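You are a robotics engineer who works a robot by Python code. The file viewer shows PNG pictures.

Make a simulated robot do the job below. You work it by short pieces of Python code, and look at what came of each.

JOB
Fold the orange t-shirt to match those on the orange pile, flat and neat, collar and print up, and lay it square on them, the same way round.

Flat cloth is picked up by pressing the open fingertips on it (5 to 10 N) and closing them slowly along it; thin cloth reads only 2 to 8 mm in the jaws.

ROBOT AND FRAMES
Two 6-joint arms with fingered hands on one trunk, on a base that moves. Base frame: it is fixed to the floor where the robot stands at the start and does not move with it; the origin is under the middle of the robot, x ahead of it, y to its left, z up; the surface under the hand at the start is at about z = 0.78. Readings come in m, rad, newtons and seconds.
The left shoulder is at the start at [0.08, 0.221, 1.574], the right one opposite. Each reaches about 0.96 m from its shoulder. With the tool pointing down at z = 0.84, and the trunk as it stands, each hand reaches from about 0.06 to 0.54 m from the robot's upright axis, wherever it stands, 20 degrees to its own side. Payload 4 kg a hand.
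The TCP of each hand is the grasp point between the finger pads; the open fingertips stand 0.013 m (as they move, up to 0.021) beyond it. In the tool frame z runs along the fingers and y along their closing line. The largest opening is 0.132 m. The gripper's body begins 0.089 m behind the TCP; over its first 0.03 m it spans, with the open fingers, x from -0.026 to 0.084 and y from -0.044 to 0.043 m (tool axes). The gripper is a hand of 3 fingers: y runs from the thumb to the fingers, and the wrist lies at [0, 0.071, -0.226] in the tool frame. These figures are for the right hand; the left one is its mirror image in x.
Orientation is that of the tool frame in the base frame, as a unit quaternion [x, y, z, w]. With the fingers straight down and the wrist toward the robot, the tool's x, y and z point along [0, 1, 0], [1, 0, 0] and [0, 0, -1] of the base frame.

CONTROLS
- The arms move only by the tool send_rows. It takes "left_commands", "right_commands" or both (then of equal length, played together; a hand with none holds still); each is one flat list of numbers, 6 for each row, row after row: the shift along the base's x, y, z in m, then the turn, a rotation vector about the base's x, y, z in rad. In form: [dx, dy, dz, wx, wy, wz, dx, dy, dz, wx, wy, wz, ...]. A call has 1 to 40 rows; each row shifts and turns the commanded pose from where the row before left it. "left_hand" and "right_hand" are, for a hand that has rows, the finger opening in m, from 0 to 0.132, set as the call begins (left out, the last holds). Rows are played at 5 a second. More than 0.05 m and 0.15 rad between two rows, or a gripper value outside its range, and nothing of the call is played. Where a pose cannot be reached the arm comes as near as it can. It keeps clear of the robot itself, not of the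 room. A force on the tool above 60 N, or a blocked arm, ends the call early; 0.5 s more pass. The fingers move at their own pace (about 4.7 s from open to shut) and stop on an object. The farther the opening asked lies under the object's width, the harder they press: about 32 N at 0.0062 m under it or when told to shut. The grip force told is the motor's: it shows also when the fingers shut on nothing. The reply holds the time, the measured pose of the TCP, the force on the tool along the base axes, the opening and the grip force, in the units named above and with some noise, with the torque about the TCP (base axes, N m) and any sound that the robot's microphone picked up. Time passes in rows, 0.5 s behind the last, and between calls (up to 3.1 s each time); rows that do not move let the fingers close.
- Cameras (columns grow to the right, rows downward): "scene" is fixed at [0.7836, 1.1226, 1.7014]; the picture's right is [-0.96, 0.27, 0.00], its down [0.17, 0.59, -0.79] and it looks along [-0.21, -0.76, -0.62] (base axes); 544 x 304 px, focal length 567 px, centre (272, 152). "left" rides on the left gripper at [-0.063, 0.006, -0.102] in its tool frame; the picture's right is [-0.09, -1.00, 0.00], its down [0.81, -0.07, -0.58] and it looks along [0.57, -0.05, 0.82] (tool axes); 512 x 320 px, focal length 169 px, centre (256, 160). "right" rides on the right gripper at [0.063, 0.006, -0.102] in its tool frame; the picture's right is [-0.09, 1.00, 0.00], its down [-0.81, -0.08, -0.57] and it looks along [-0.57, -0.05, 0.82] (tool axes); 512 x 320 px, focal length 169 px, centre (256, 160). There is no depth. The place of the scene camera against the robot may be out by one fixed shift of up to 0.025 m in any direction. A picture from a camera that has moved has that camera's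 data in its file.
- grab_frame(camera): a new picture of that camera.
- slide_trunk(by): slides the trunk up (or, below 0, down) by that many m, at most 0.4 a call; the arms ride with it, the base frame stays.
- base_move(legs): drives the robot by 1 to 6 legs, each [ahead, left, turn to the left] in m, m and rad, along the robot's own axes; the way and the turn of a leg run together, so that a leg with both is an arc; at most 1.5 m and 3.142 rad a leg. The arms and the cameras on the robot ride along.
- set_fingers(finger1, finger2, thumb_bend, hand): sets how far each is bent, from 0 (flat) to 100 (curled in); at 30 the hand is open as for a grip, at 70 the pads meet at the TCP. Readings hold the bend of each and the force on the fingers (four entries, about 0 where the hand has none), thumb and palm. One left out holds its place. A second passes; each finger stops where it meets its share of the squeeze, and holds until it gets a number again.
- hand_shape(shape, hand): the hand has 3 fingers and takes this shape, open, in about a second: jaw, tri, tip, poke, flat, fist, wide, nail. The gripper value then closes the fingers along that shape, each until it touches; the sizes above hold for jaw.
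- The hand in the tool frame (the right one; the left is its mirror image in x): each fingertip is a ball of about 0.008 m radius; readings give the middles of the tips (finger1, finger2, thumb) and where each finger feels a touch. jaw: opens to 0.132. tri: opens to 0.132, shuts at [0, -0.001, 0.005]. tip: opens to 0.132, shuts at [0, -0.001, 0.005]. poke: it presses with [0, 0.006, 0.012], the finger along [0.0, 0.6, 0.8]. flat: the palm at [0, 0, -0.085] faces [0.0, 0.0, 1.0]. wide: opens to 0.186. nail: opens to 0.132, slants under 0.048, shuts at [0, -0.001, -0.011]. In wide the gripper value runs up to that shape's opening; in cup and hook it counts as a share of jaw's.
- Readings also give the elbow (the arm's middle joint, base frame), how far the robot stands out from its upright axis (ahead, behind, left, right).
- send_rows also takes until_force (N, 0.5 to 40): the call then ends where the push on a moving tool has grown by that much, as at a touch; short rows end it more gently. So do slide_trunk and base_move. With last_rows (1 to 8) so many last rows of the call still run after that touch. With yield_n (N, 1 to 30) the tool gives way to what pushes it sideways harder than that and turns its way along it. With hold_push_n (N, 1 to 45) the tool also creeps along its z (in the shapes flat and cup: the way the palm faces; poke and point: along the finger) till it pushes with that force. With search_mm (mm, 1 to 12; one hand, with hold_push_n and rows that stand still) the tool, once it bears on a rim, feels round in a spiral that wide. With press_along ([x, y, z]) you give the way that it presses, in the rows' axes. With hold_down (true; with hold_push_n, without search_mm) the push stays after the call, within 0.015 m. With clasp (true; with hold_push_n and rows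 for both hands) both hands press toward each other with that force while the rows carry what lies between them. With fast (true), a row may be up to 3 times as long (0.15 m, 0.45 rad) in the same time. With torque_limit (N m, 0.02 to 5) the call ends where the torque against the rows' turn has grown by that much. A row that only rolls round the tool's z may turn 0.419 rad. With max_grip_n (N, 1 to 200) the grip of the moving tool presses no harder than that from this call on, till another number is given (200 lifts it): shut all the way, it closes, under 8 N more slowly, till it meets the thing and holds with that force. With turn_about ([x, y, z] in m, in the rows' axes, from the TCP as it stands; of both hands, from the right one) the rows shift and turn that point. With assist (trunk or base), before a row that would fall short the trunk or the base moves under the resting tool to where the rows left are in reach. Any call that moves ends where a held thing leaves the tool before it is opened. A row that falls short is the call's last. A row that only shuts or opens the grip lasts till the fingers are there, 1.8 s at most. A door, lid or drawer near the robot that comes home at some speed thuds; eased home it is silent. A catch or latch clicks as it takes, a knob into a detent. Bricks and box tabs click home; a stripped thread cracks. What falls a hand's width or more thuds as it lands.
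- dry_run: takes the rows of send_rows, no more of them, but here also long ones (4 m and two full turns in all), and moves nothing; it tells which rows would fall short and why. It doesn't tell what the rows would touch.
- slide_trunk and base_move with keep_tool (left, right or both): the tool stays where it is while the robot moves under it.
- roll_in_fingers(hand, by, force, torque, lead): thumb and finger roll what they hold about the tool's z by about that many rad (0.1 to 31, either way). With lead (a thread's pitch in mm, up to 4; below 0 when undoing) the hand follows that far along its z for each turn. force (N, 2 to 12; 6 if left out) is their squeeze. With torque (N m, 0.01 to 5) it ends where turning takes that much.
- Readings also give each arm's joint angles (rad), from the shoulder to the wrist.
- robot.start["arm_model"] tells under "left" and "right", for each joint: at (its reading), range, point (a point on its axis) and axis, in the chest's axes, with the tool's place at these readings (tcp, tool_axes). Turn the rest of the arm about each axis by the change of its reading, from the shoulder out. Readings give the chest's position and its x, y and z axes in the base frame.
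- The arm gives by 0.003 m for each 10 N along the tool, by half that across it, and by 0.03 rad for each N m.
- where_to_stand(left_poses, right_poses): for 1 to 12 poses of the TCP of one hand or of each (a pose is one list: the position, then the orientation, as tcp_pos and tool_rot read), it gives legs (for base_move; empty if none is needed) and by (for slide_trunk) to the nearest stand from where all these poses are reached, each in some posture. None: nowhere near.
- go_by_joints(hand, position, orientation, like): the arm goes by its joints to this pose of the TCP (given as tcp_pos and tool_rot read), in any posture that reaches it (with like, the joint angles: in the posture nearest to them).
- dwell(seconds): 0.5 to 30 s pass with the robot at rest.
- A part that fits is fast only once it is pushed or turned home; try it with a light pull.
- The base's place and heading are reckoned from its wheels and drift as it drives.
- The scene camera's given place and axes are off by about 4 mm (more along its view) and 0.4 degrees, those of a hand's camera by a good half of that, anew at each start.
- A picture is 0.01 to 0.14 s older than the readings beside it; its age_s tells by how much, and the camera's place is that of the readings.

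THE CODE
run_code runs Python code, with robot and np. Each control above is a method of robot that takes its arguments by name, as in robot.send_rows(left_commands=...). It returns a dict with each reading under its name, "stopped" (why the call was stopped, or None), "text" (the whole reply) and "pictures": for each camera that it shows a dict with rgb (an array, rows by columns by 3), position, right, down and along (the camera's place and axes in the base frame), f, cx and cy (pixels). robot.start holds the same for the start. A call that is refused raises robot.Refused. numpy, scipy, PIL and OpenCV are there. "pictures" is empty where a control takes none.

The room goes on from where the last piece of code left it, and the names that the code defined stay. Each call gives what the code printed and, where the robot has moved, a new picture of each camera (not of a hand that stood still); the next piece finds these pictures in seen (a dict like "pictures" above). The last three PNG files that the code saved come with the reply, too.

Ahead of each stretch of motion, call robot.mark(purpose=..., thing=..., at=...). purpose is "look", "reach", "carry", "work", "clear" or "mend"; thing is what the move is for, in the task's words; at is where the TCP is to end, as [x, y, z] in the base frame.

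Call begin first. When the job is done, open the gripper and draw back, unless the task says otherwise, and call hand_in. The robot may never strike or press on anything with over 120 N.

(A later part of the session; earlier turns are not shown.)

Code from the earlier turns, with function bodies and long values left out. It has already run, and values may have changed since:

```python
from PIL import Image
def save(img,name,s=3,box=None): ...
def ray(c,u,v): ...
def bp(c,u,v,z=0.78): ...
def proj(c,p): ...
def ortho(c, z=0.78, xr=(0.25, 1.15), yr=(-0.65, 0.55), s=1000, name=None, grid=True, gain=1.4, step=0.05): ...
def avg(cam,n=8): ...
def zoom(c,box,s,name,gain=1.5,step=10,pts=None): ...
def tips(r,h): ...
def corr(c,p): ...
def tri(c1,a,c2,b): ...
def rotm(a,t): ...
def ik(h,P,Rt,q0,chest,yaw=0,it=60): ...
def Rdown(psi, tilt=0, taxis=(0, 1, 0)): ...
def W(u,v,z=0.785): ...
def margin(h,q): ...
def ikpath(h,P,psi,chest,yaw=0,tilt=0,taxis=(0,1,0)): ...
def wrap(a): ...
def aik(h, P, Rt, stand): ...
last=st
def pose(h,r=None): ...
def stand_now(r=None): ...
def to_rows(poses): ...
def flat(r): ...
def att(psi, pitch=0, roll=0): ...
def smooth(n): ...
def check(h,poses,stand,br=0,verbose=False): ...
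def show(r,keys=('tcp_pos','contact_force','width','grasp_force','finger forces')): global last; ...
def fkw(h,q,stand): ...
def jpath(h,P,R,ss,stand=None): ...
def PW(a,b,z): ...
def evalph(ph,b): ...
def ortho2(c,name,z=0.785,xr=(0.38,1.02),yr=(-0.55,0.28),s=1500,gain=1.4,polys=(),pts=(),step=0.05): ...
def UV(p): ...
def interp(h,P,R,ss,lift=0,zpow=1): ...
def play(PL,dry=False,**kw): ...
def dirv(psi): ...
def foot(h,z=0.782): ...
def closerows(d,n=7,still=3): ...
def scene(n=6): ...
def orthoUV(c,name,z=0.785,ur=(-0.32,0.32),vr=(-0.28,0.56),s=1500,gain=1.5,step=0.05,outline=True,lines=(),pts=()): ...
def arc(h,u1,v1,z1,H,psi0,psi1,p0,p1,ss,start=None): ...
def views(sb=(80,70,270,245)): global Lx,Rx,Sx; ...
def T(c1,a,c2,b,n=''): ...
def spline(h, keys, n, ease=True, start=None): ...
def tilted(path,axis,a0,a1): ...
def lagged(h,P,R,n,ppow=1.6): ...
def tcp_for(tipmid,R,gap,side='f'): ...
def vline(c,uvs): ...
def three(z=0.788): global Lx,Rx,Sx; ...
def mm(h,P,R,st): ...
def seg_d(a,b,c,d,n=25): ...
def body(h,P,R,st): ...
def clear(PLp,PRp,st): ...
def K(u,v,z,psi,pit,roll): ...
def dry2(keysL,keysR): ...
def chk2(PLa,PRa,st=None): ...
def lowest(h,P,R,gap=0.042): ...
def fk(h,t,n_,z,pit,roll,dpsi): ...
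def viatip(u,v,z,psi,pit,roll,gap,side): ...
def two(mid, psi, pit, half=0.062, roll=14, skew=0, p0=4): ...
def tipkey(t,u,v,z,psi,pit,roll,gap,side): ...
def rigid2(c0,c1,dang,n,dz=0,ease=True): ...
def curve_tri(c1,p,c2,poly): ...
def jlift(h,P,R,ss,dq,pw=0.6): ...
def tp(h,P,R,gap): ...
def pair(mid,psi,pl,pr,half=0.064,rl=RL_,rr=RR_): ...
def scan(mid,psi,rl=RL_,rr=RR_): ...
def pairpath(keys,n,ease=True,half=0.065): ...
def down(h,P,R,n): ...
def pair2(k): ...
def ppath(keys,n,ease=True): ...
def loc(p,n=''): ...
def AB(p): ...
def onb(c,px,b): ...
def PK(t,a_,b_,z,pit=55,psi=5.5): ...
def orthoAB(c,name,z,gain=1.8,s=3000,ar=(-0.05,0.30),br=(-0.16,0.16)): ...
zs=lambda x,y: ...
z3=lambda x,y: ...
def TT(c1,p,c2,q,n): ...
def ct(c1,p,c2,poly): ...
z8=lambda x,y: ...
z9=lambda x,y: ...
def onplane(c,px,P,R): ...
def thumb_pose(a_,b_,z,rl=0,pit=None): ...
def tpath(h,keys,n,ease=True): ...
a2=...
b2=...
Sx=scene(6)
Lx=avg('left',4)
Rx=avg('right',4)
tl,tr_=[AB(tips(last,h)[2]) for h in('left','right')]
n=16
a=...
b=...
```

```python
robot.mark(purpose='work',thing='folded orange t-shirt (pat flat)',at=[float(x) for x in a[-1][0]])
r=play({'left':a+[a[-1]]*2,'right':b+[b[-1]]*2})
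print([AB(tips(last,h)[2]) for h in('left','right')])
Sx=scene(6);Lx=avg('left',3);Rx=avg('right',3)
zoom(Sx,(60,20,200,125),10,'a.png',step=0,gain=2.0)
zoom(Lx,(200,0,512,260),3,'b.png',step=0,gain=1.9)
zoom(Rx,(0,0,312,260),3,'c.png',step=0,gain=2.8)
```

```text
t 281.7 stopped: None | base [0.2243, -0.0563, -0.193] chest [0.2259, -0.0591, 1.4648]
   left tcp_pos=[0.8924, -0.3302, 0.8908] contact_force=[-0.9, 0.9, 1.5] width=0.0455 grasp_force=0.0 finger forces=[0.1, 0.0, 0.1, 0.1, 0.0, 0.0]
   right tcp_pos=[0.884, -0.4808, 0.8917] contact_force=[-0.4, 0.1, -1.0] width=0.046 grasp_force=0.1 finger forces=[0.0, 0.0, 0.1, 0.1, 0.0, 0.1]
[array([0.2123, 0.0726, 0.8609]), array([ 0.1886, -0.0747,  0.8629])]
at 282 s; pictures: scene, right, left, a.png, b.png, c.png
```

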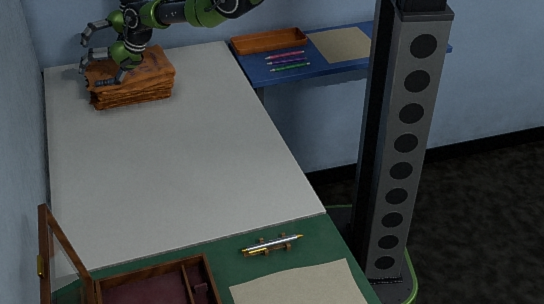

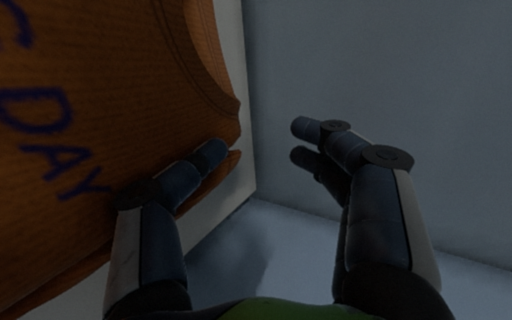

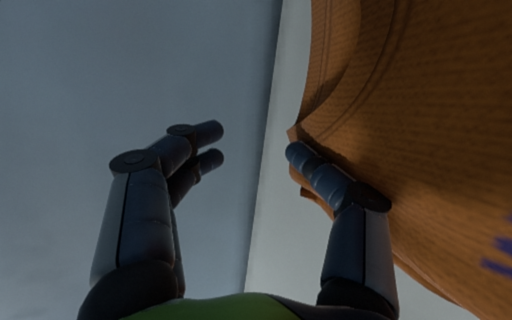

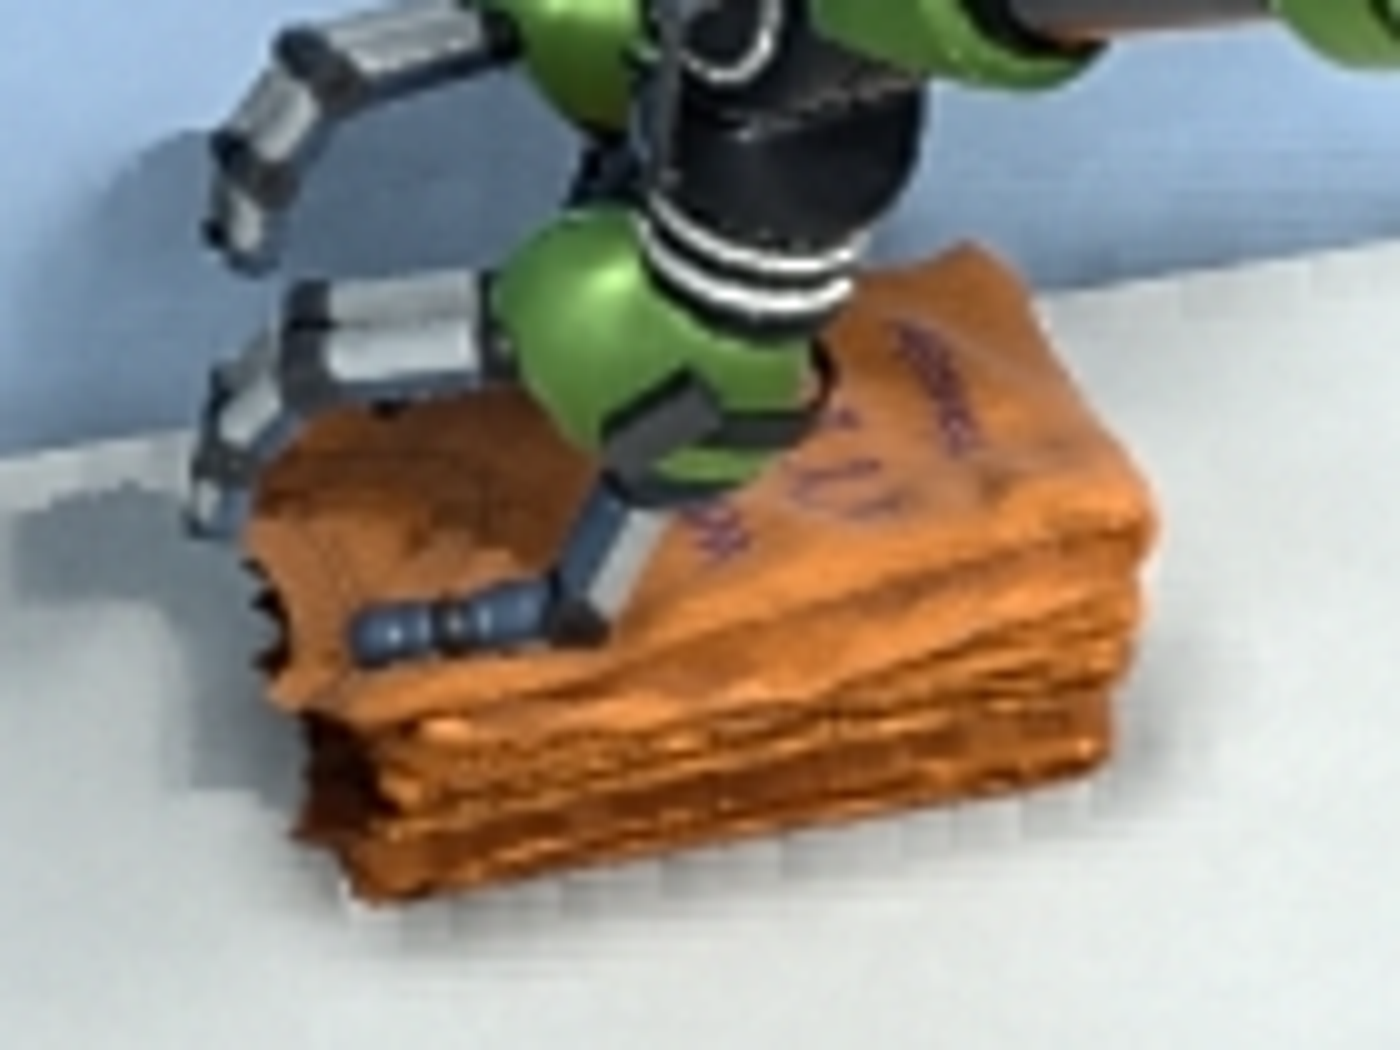

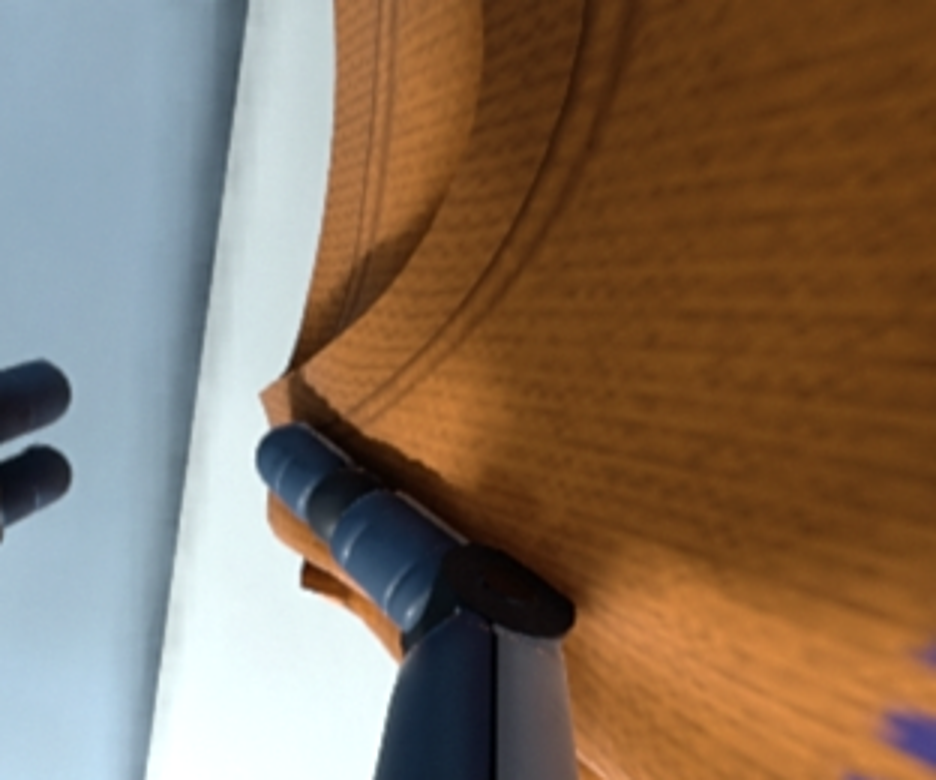

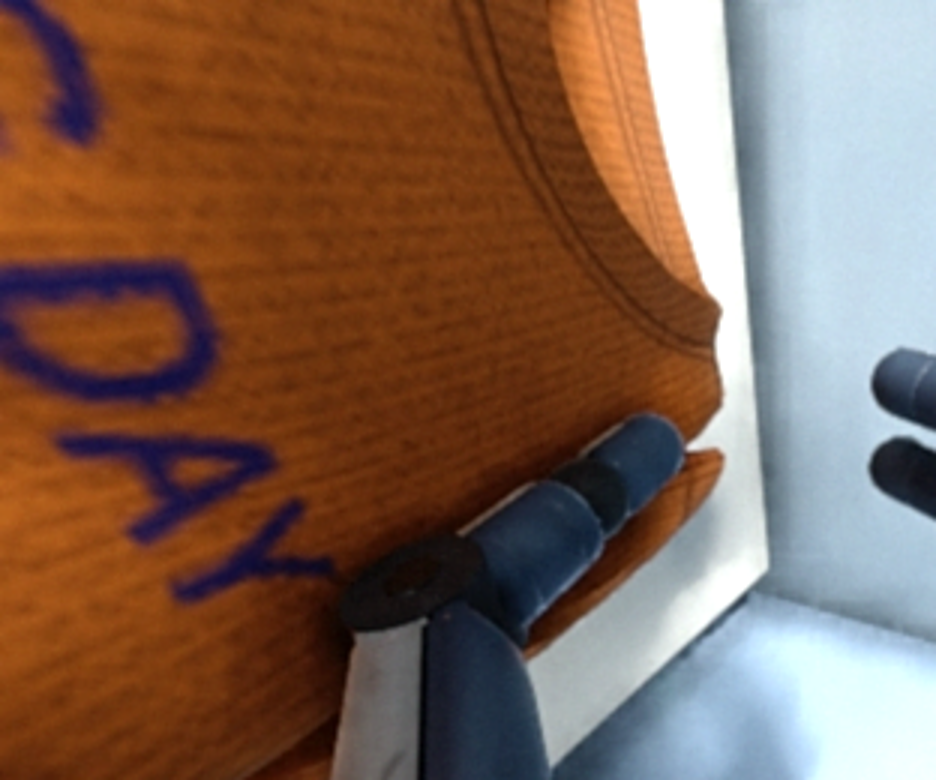

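```python
tl,tr_=[AB(tips(last,h)[2]) for h in('left','right')]
def hop(h,p,q,rl,n=10,zt=0.90):
    return tpath(h,[(0,*p,rl,60),(0.3,p[0]-0.004,p[1],zt-0.008,rl,60),(0.5,(p[0]+q[0])/2,(p[1]+q[1])/2,zt,rl,60),(0.7,q[0]+0.003,q[1],zt-0.008,rl,60),(1,*q,rl,60)],n,ease=False)
L1_,L2_,L3_=(0.210,0.074,0.863),(0.142,0.071,0.864),(0.078,0.068,0.865)
R1_,R2_,R3_=(0.188,-0.074,0.863),(0.122,-0.073,0.863),(0.064,-0.072,0.865)
a=[pose('left')]+hop('left',L1_,L2_,-12)[1:];a+=[a[-1]];a+=hop('left',L2_,L3_,-12)[1:];a+=[a[-1]]*2
b=[pose('right')]+hop('right',R1_,R2_,13)[1:];b+=[b[-1]];b+=hop('right',R2_,R3_,13)[1:];b+=[b[-1]]*2
chk2(a,b)
a2=tpath('left',[(0,*L3_,-12,60),(0.25,0.074,0.068,0.895,-12,60),(0.55,0.02,0.07,0.935,-12,58),(1,-0.07,0.075,0.96,-11,55)],12)
b2=tpath('right',[(0,*R3_,13,60),(0.25,0.060,-0.072,0.895,13,60),(0.55,0.01,-0.074,0.935,15,60),(1,-0.075,-0.078,0.96,17,60)],12)
chk2(a2,b2)
print(robot.dry_run(left_commands=flat(to_rows(a+a2[1:])),right_commands=flat(to_rows(b+b2[1:])))['text'])
```

```text
clear min 0.016 cam-cam at 19 | margins L 0.47 R 0.47
   L max step 0.019 m 0.003 rad
   R max step 0.018 m 0.008 rad
clear min 0.016 cam-cam at 0 | margins L 0.36 R 0.11
   L max step 0.027 m 0.016 rad
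   R max step 0.026 m 0.016 rad
every row is in reach
left fingertips at the last pose, as now bent (base frame): [[0.635, -0.365, 1.011], [0.636, -0.341, 1.008], [0.6, -0.357, 0.959]]
right fingertips at the last pose, as now bent (base frame): [[0.638, -0.495, 1.014], [0.646, -0.517, 1.01], [0.61, -0.51, 0.959]]
at 282 s; pictures: scene
```

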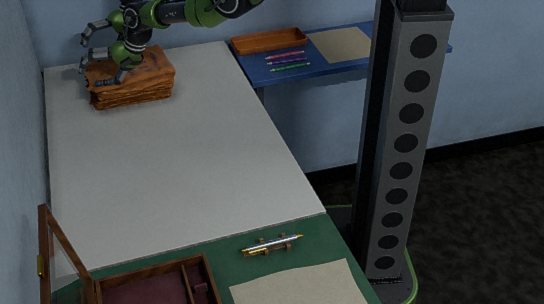

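```python
robot.mark(purpose='work',thing='folded orange t-shirt (pat flat)',at=[float(x) for x in a[-1][0]])
r=play({'left':a,'right':b})
if r['stopped'] is None:
    a2[0]=pose('left');b2[0]=pose('right')
    robot.mark(purpose='clear',thing='folded orange t-shirt on the orange pile',at=[float(x) for x in a2[-1][0]])
    r=play({'left':a2,'right':b2})
Sx=scene(8);Lx=avg('left',4);Rx=avg('right',4)
zoom(Sx,(60,20,200,125),10,'a.png',step=0,gain=2.0)
zoom(Lx,(170,0,400,170),6,'b.png',step=0,gain=1.8);zoom(Rx,(110,0,340,170),6,'c.png',step=0,gain=2.4)
```

```text
t 288.1 stopped: None | base [0.2243, -0.0563, -0.193] chest [0.2247, -0.0588, 1.4648]
   left tcp_pos=[0.7598, -0.3477, 0.8926] contact_force=[0.0, 1.7, 1.9] width=0.0455 grasp_force=0.0 finger forces=[0.1, 0.0, 0.1, 0.0, 0.1, 0.0]
   right tcp_pos=[0.7597, -0.4894, 0.8932] contact_force=[-0.1, -0.9, -0.8] width=0.0467 grasp_force=0.0 finger forces=[0.0, 0.0, 0.0, 0.0, 0.0, 0.1]
t 291.0 stopped: None | base [0.2243, -0.0563, -0.193] chest [0.2236, -0.0588, 1.4648]
   left tcp_pos=[0.6148, -0.355, 0.9876] contact_force=[-0.3, 1.0, 0.5] width=0.046 grasp_force=0.0 finger forces=[0.0, 0.1, 0.1, 0.0, 0.1, 0.0]
   right tcp_pos=[0.6223, -0.5102, 0.9874] contact_force=[0.1, -0.9, -2.0] width=0.0453 grasp_force=0.0 finger forces=[0.0, 0.1, 0.1, 0.0, 0.0, 0.0]
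at 291 s; pictures: scene, right, left, a.png, b.png, c.png
```

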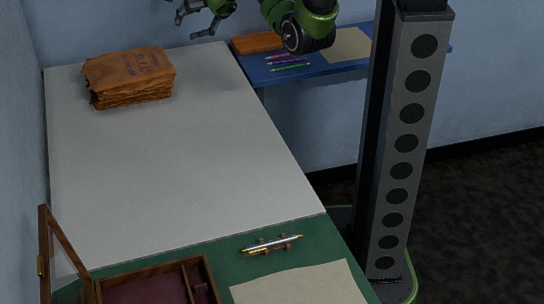

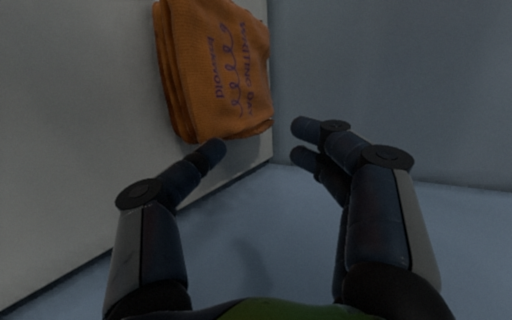

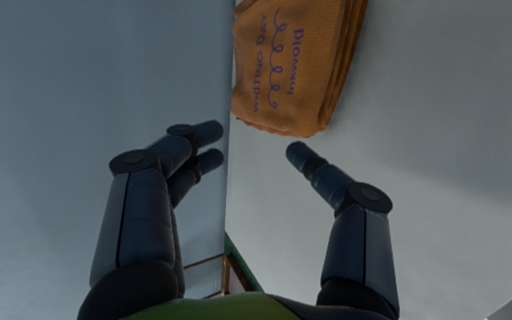

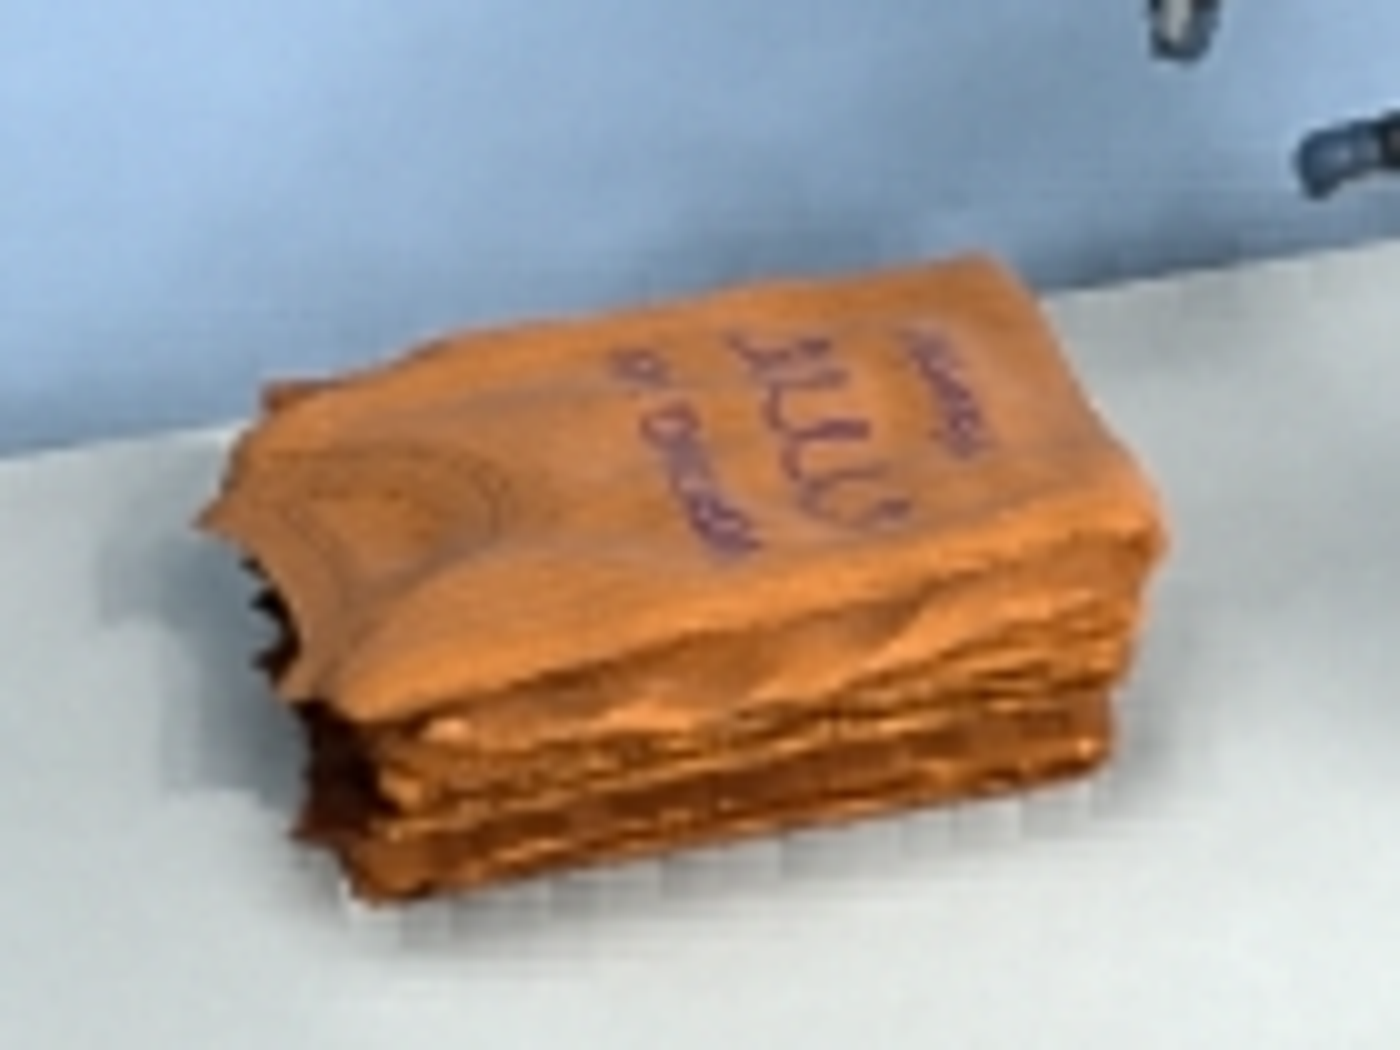

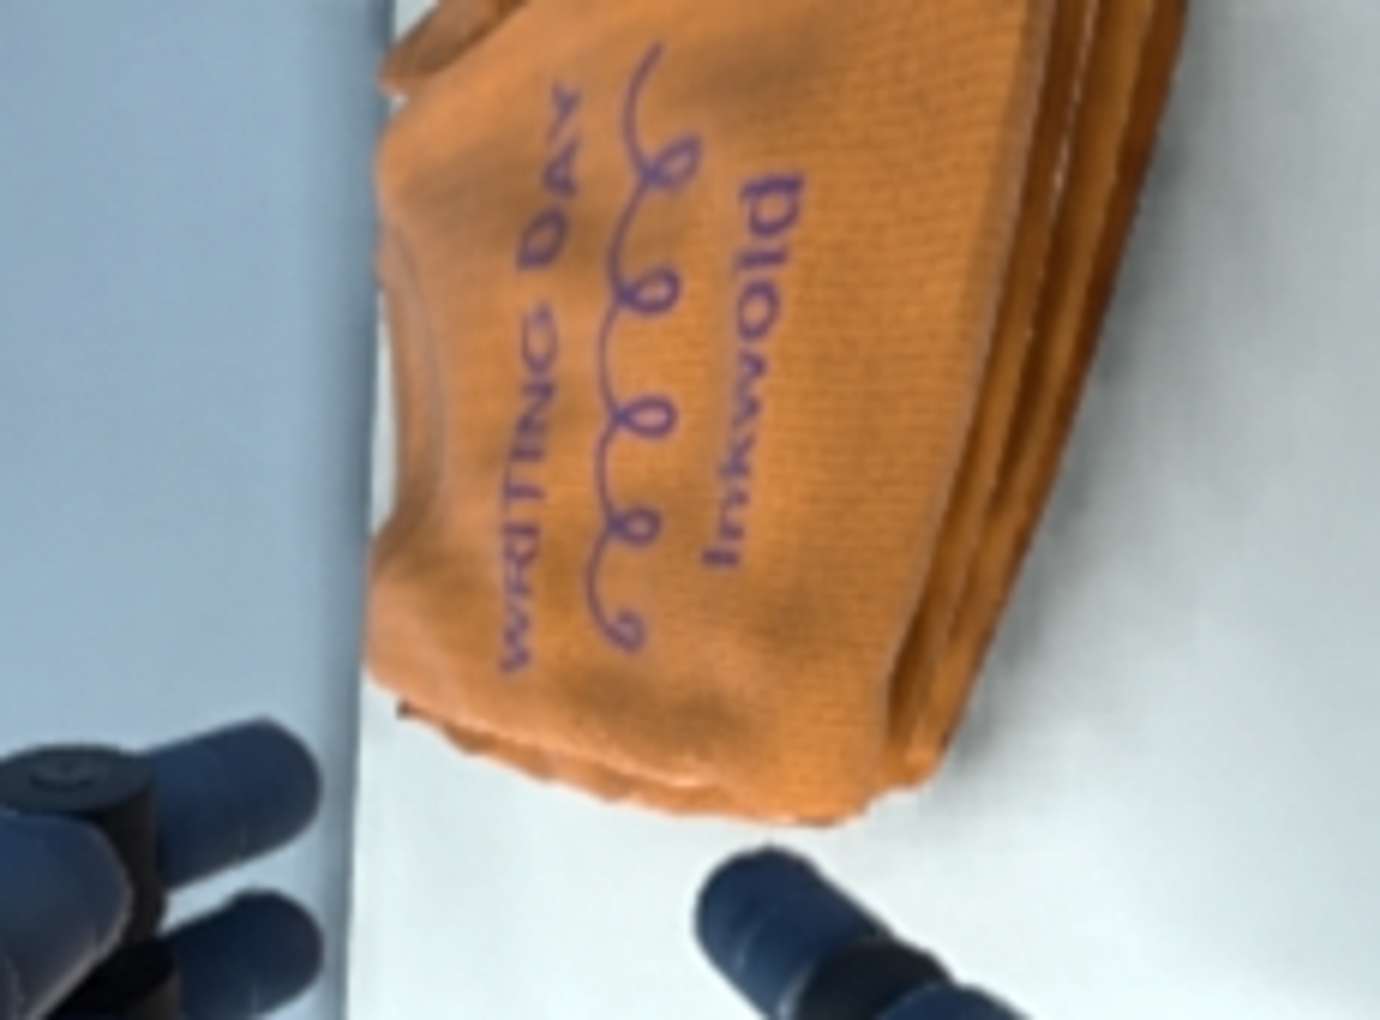

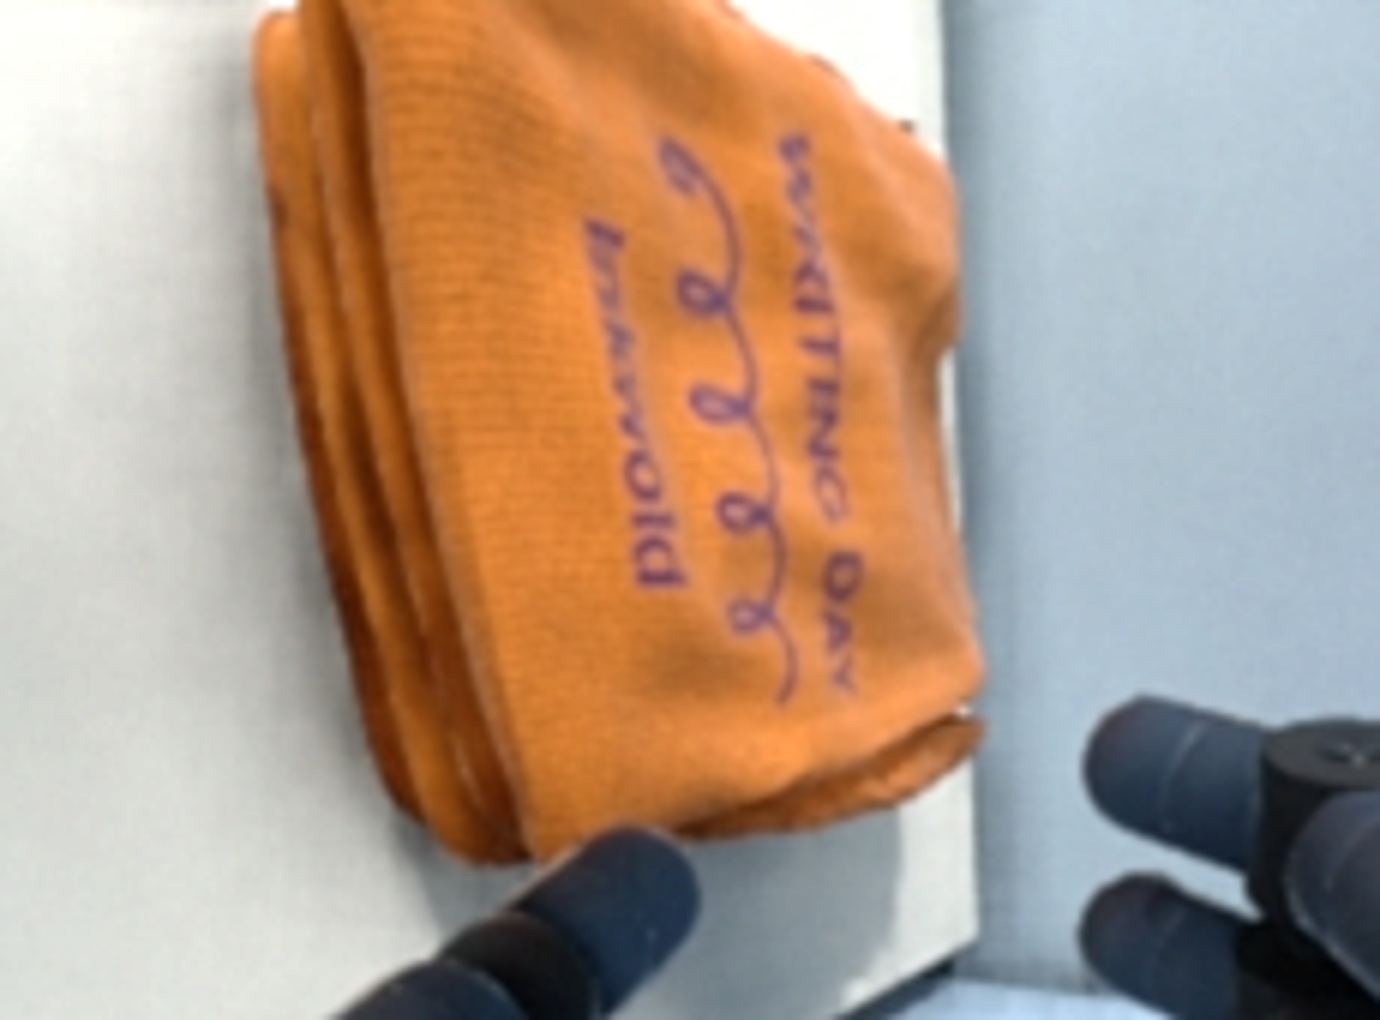

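```python
zl=lambda x,y:(170+x/6,y/6);zr=lambda x,y:(110+x/6,y/6)
TT(Lx,zl(515,660),Rx,zr(795,145),'W L-R');TT(Sx,zs(745,548),Lx,zl(515,660),'W S-L')
TT(Lx,zl(567,100),Rx,zr(845,682),'Y L-R');TT(Sx,zs(620,360),Rx,zr(845,682),'Y S-R')
TT(Lx,zl(720,560),Rx,zr(603,228),'I L-R');TT(Lx,zl(772,182),Rx,zr(660,580),'d L-R')
TT(Lx,zl(402,710),Rx,zr(908,125),'hem corner L');TT(Lx,zl(380,85),Rx,zr(975,722),'hem corner R')
for p in[(470,752),(545,778),(610,800),(720,818),(830,825)]: print('L edge',[AB(bp(Lx,*zl(*p),z))[:2].tolist() for z in(0.845,0.855)])
for p in[(980,745),(900,802),(800,830),(700,840)]: print('R edge',[AB(bp(Rx,*zr(*p),z))[:2].tolist() for z in(0.845,0.855)])
for p in[(885,700),(965,400),(1020,100)]: print('fold edge',[AB(bp(Lx,*zl(*p),z))[:2].tolist() for z in(0.85,0.86)])
for p in((380,362),(450,333),(600,313),(750,287),(965,255)): print('R ridge',[onb(Sx,zs(*p),b_)[[0,2]].tolist() for b_ in(-0.075,-0.09)])
S0=robot.start['pictures']['scene']['rgb']
Image.fromarray(np.clip(np.vstack([S0,Sx['rgb']])*1.5,0,255).astype(np.uint8)).resize((1088,1216),Image.BICUBIC).save('a.png')
orthoAB(Lx,'b.png',0.86,1.8);orthoAB(Rx,'c.png',0.86,2.4)
```

```text
W L-R [0.1131 0.076  0.8677] err 0.0031
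W S-L [0.1072 0.0748 0.8714] err 0.0022
Y L-R [ 0.1286 -0.0653  0.8568] err 0.0047
Y S-R [ 0.1219 -0.0653  0.864 ] err 0.0000
I L-R [0.0382 0.0406 0.8649] err 0.0020
d L-R [ 0.0414 -0.0336  0.8644] err 0.0016
hem corner L [0.2014 0.1094 0.8543] err 0.0037
hem corner R [ 0.2465 -0.0923  0.8463] err 0.0008
L edge [[0.1635, 0.1179], [0.149, 0.1138]]
L edge [[0.1183, 0.1159], [0.1059, 0.112]]
L edge [[0.0851, 0.1143], [0.0743, 0.1105]]
L edge [[0.0399, 0.1069], [0.0312, 0.1034]]
L edge [[0.0044, 0.0983], [-0.0025, 0.0952]]
R edge [[0.2537, -0.1033], [0.2338, -0.1006]]
R edge [[0.1814, -0.1154], [0.1649, -0.1122]]
R edge [[0.1146, -0.1127], [0.1014, -0.1096]]
R edge [[0.0648, -0.1053], [0.054, -0.1026]]
fold edge [[-0.0059, 0.0655], [-0.0125, 0.0639]]
fold edge [[-0.0077, 0.0059], [-0.0143, 0.0072]]
fold edge [[-0.0041, -0.0425], [-0.0108, -0.0389]]
R ridge [[0.1903, 0.8717], [0.1898, 0.864]]
R ridge [[0.1687, 0.8773], [0.168, 0.8696]]
R ridge [[0.1244, 0.8755], [0.1233, 0.8679]]
R ridge [[0.0791, 0.8757], [0.0776, 0.8681]]
R ridge [[0.0133, 0.8743], [0.0111, 0.8666]]
at 291 s; pictures: a.png, b.png, c.png
```

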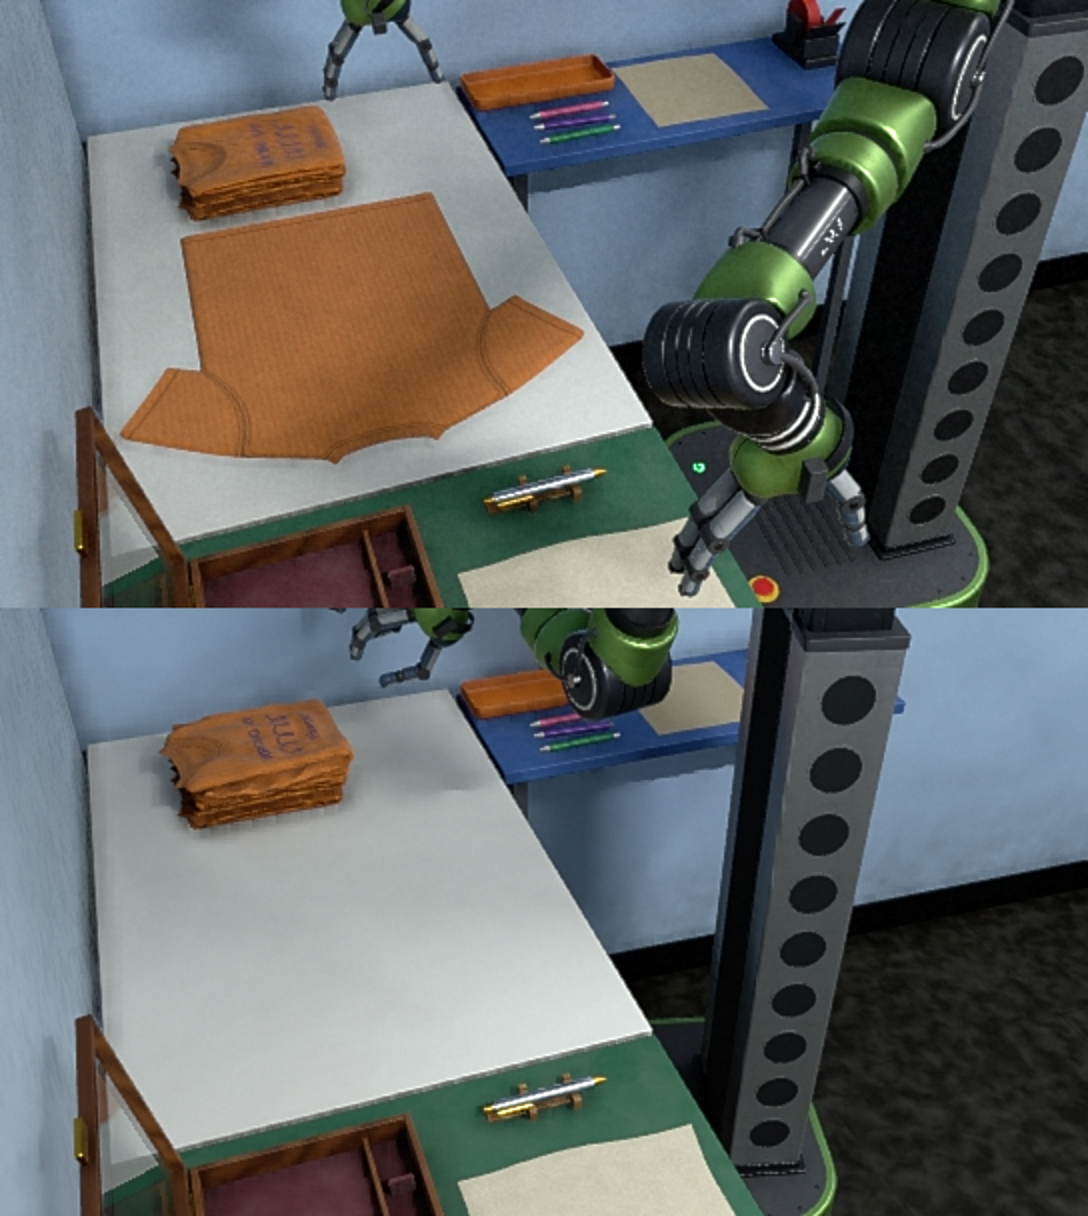

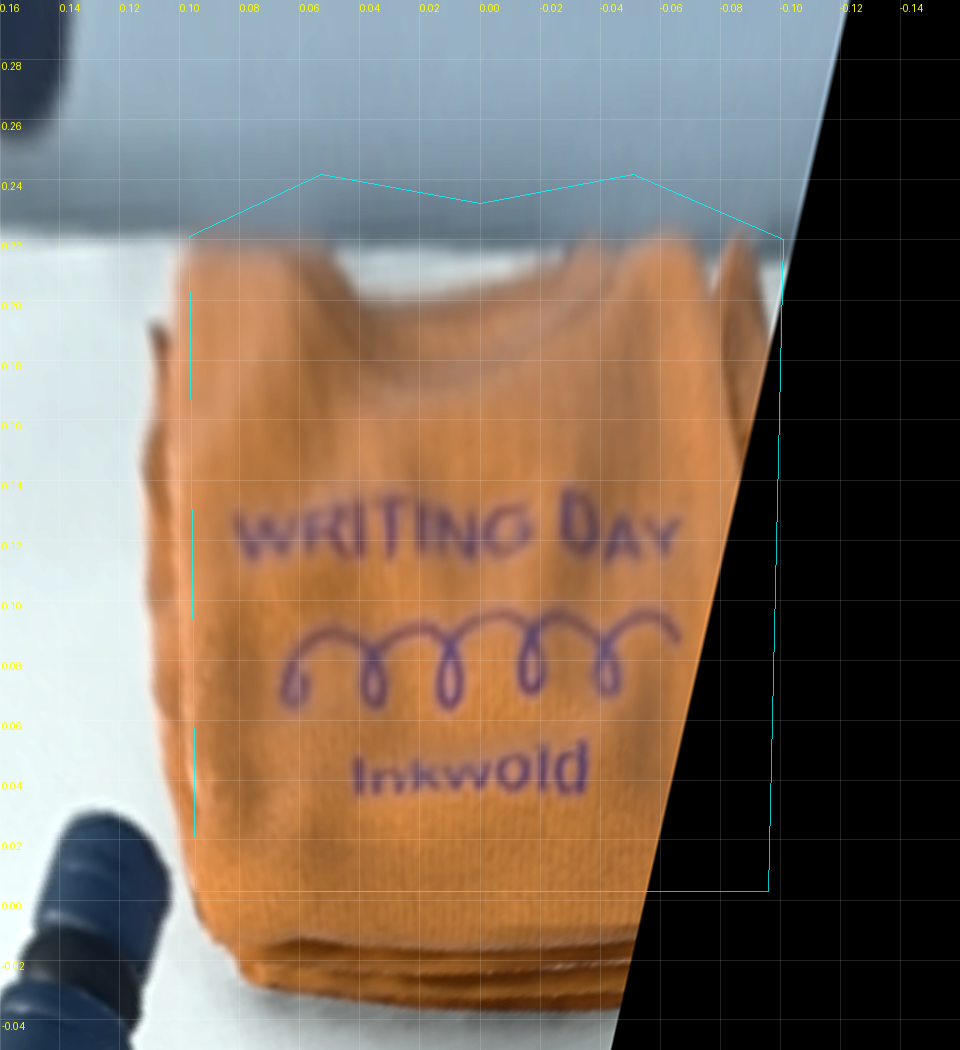

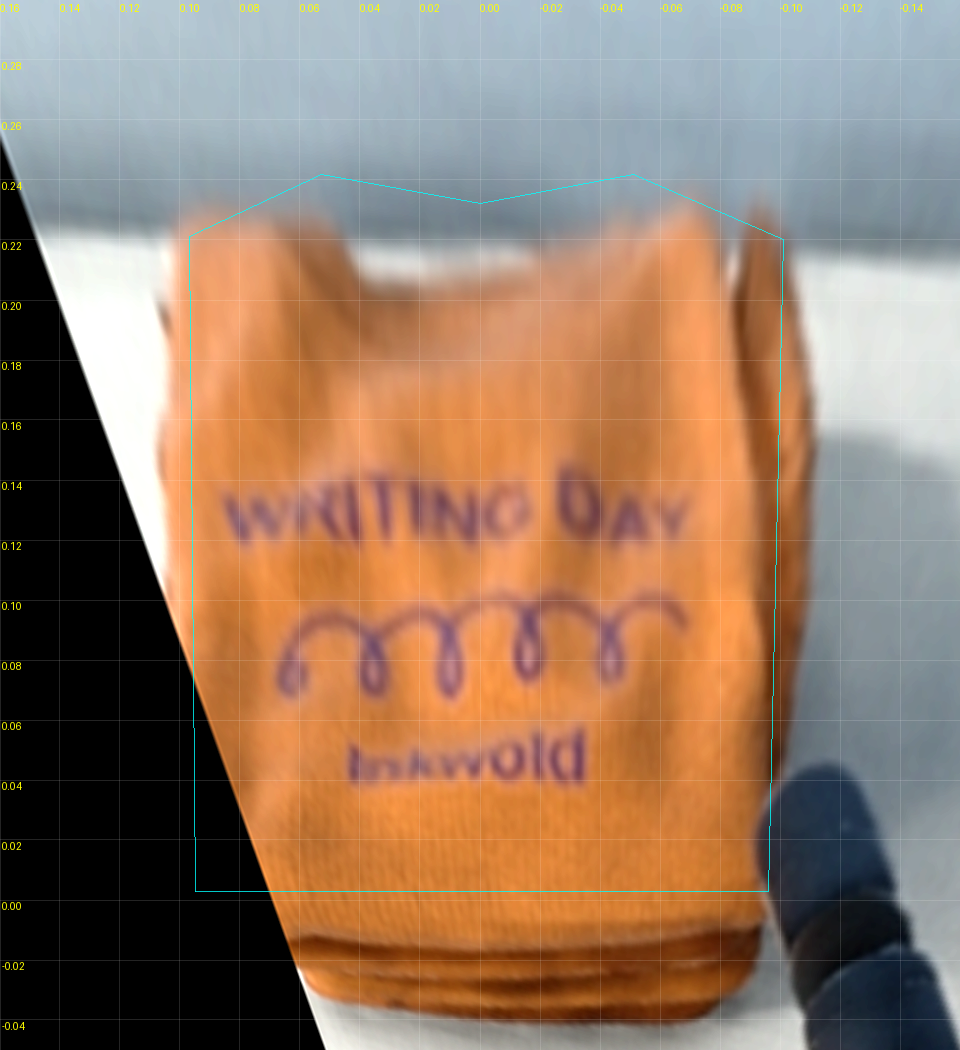

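```python
tl,tr_=[AB(tips(last,h)[2]) for h in('left','right')]
n=20
a=tpath('left',[(0,*tl,-11,55),(0.45,0.10,0.130,0.935,-4,58),(0.75,0.165,0.139,0.885,0,59),(1,0.172,0.132,0.851,0,59)],n)
b=tpath('right',[(0,*tr_,17,60),(0.45,0.10,-0.127,0.935,3,59),(0.75,0.168,-0.136,0.885,-2,59),(1,0.176,-0.131,0.849,-2,59)],n)
a[0]=pose('left');b[0]=pose('right');chk2(a,b)
a2=tpath('left',[(0,0.172,0.132,0.851,0,59),(1,0.172,0.103,0.852,0,59)],7);b2=tpath('right',[(0,0.176,-0.131,0.849,-2,59),(1,0.176,-0.104,0.851,-1,59)],7)
chk2(a2,b2);print(aik('left',*a2[-1],stand_now())[0][4],'right wrist b min',min(AB(body('right',*x,stand_now())['caps']['fore'][1])[1] for x in b))
print(robot.dry_run(left_commands=flat(to_rows(a+a2[1:])),right_commands=flat(to_rows(b+b2[1:])))['text'])
```

```text
clear min 0.036 cam-cam at 0 | margins L 0.36 R 0.11
   L max step 0.022 m 0.020 rad
   R max step 0.022 m 0.030 rad
clear min 0.029 cam-cam at 7 | margins L 0.51 R 0.83
   L max step 0.005 m 0.000 rad
   R max step 0.005 m 0.003 rad
0.7108929681848521 right wrist b min -0.1457
every row is in reach
left fingertips at the last pose, as now bent (base frame): [[0.872, -0.314, 0.904], [0.87, -0.29, 0.904], [0.838, -0.306, 0.85]]
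right fingertips at the last pose, as now bent (base frame): [[0.894, -0.497, 0.903], [0.896, -0.521, 0.903], [0.863, -0.512, 0.85]]
at 291 s; pictures: scene
```

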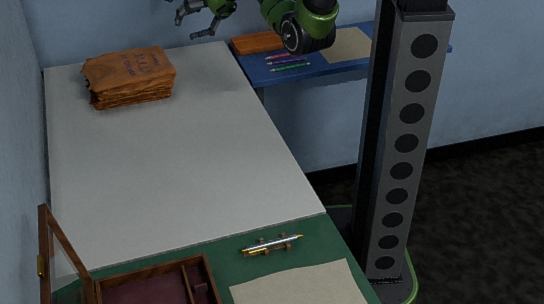

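```python
robot.mark(purpose='reach',thing='sides of the folded orange t-shirt',at=[float(x) for x in a[-1][0]])
r=play({'left':a,'right':b})
a2[0]=pose('left');b2[0]=pose('right')
robot.mark(purpose='work',thing='sides of the folded orange t-shirt (push flush with the pile)',at=[float(x) for x in a2[-1][0]])
r=play({'left':a2,'right':b2},until_force=7)
print([AB(tips(last,h)[2]) for h in('left','right')])
Sx=scene(6);Lx=avg('left',3);Rx=avg('right',3)
zoom(Sx,(60,20,200,125),10,'a.png',step=0,gain=2.0)
zoom(Lx,(200,0,512,260),3,'b.png',step=0,gain=1.9)
zoom(Rx,(0,0,312,260),3,'c.png',step=0,gain=2.8)
```

```text
t 295.5 stopped: None | base [0.2243, -0.0563, -0.193] chest [0.226, -0.0591, 1.4649]
   left tcp_pos=[0.8479, -0.2751, 0.8784] contact_force=[-0.9, 1.4, 0.3] width=0.046 grasp_force=0.1 finger forces=[0.0, 0.0, 0.0, 0.0, 0.0, 0.0]
   right tcp_pos=[0.8773, -0.5371, 0.8766] contact_force=[-0.1, -0.1, -1.4] width=0.0453 grasp_force=0.0 finger forces=[0.1, 0.0, 0.0, 0.0, 0.1, 0.1]
t 297.4 stopped: None | base [0.2243, -0.0563, -0.193] chest [0.2256, -0.0589, 1.4649]
   left tcp_pos=[0.8511, -0.305, 0.8798] contact_force=[-0.7, 3.0, 1.2] width=0.0455 grasp_force=0.1 finger forces=[0.0, 0.0, 0.0, 0.0, 0.1, 0.0]
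   right tcp_pos=[0.8747, -0.511, 0.8796] contact_force=[-0.4, -1.0, -0.9] width=0.0453 grasp_force=0.1 finger forces=[0.0, 0.0, 0.0, 0.0, 0.0, 0.1]
[array([0.1725, 0.1031, 0.852 ]), array([ 0.1759, -0.1047,  0.851 ])]
at 297 s; pictures: scene, right, left, a.png, b.png, c.png
```

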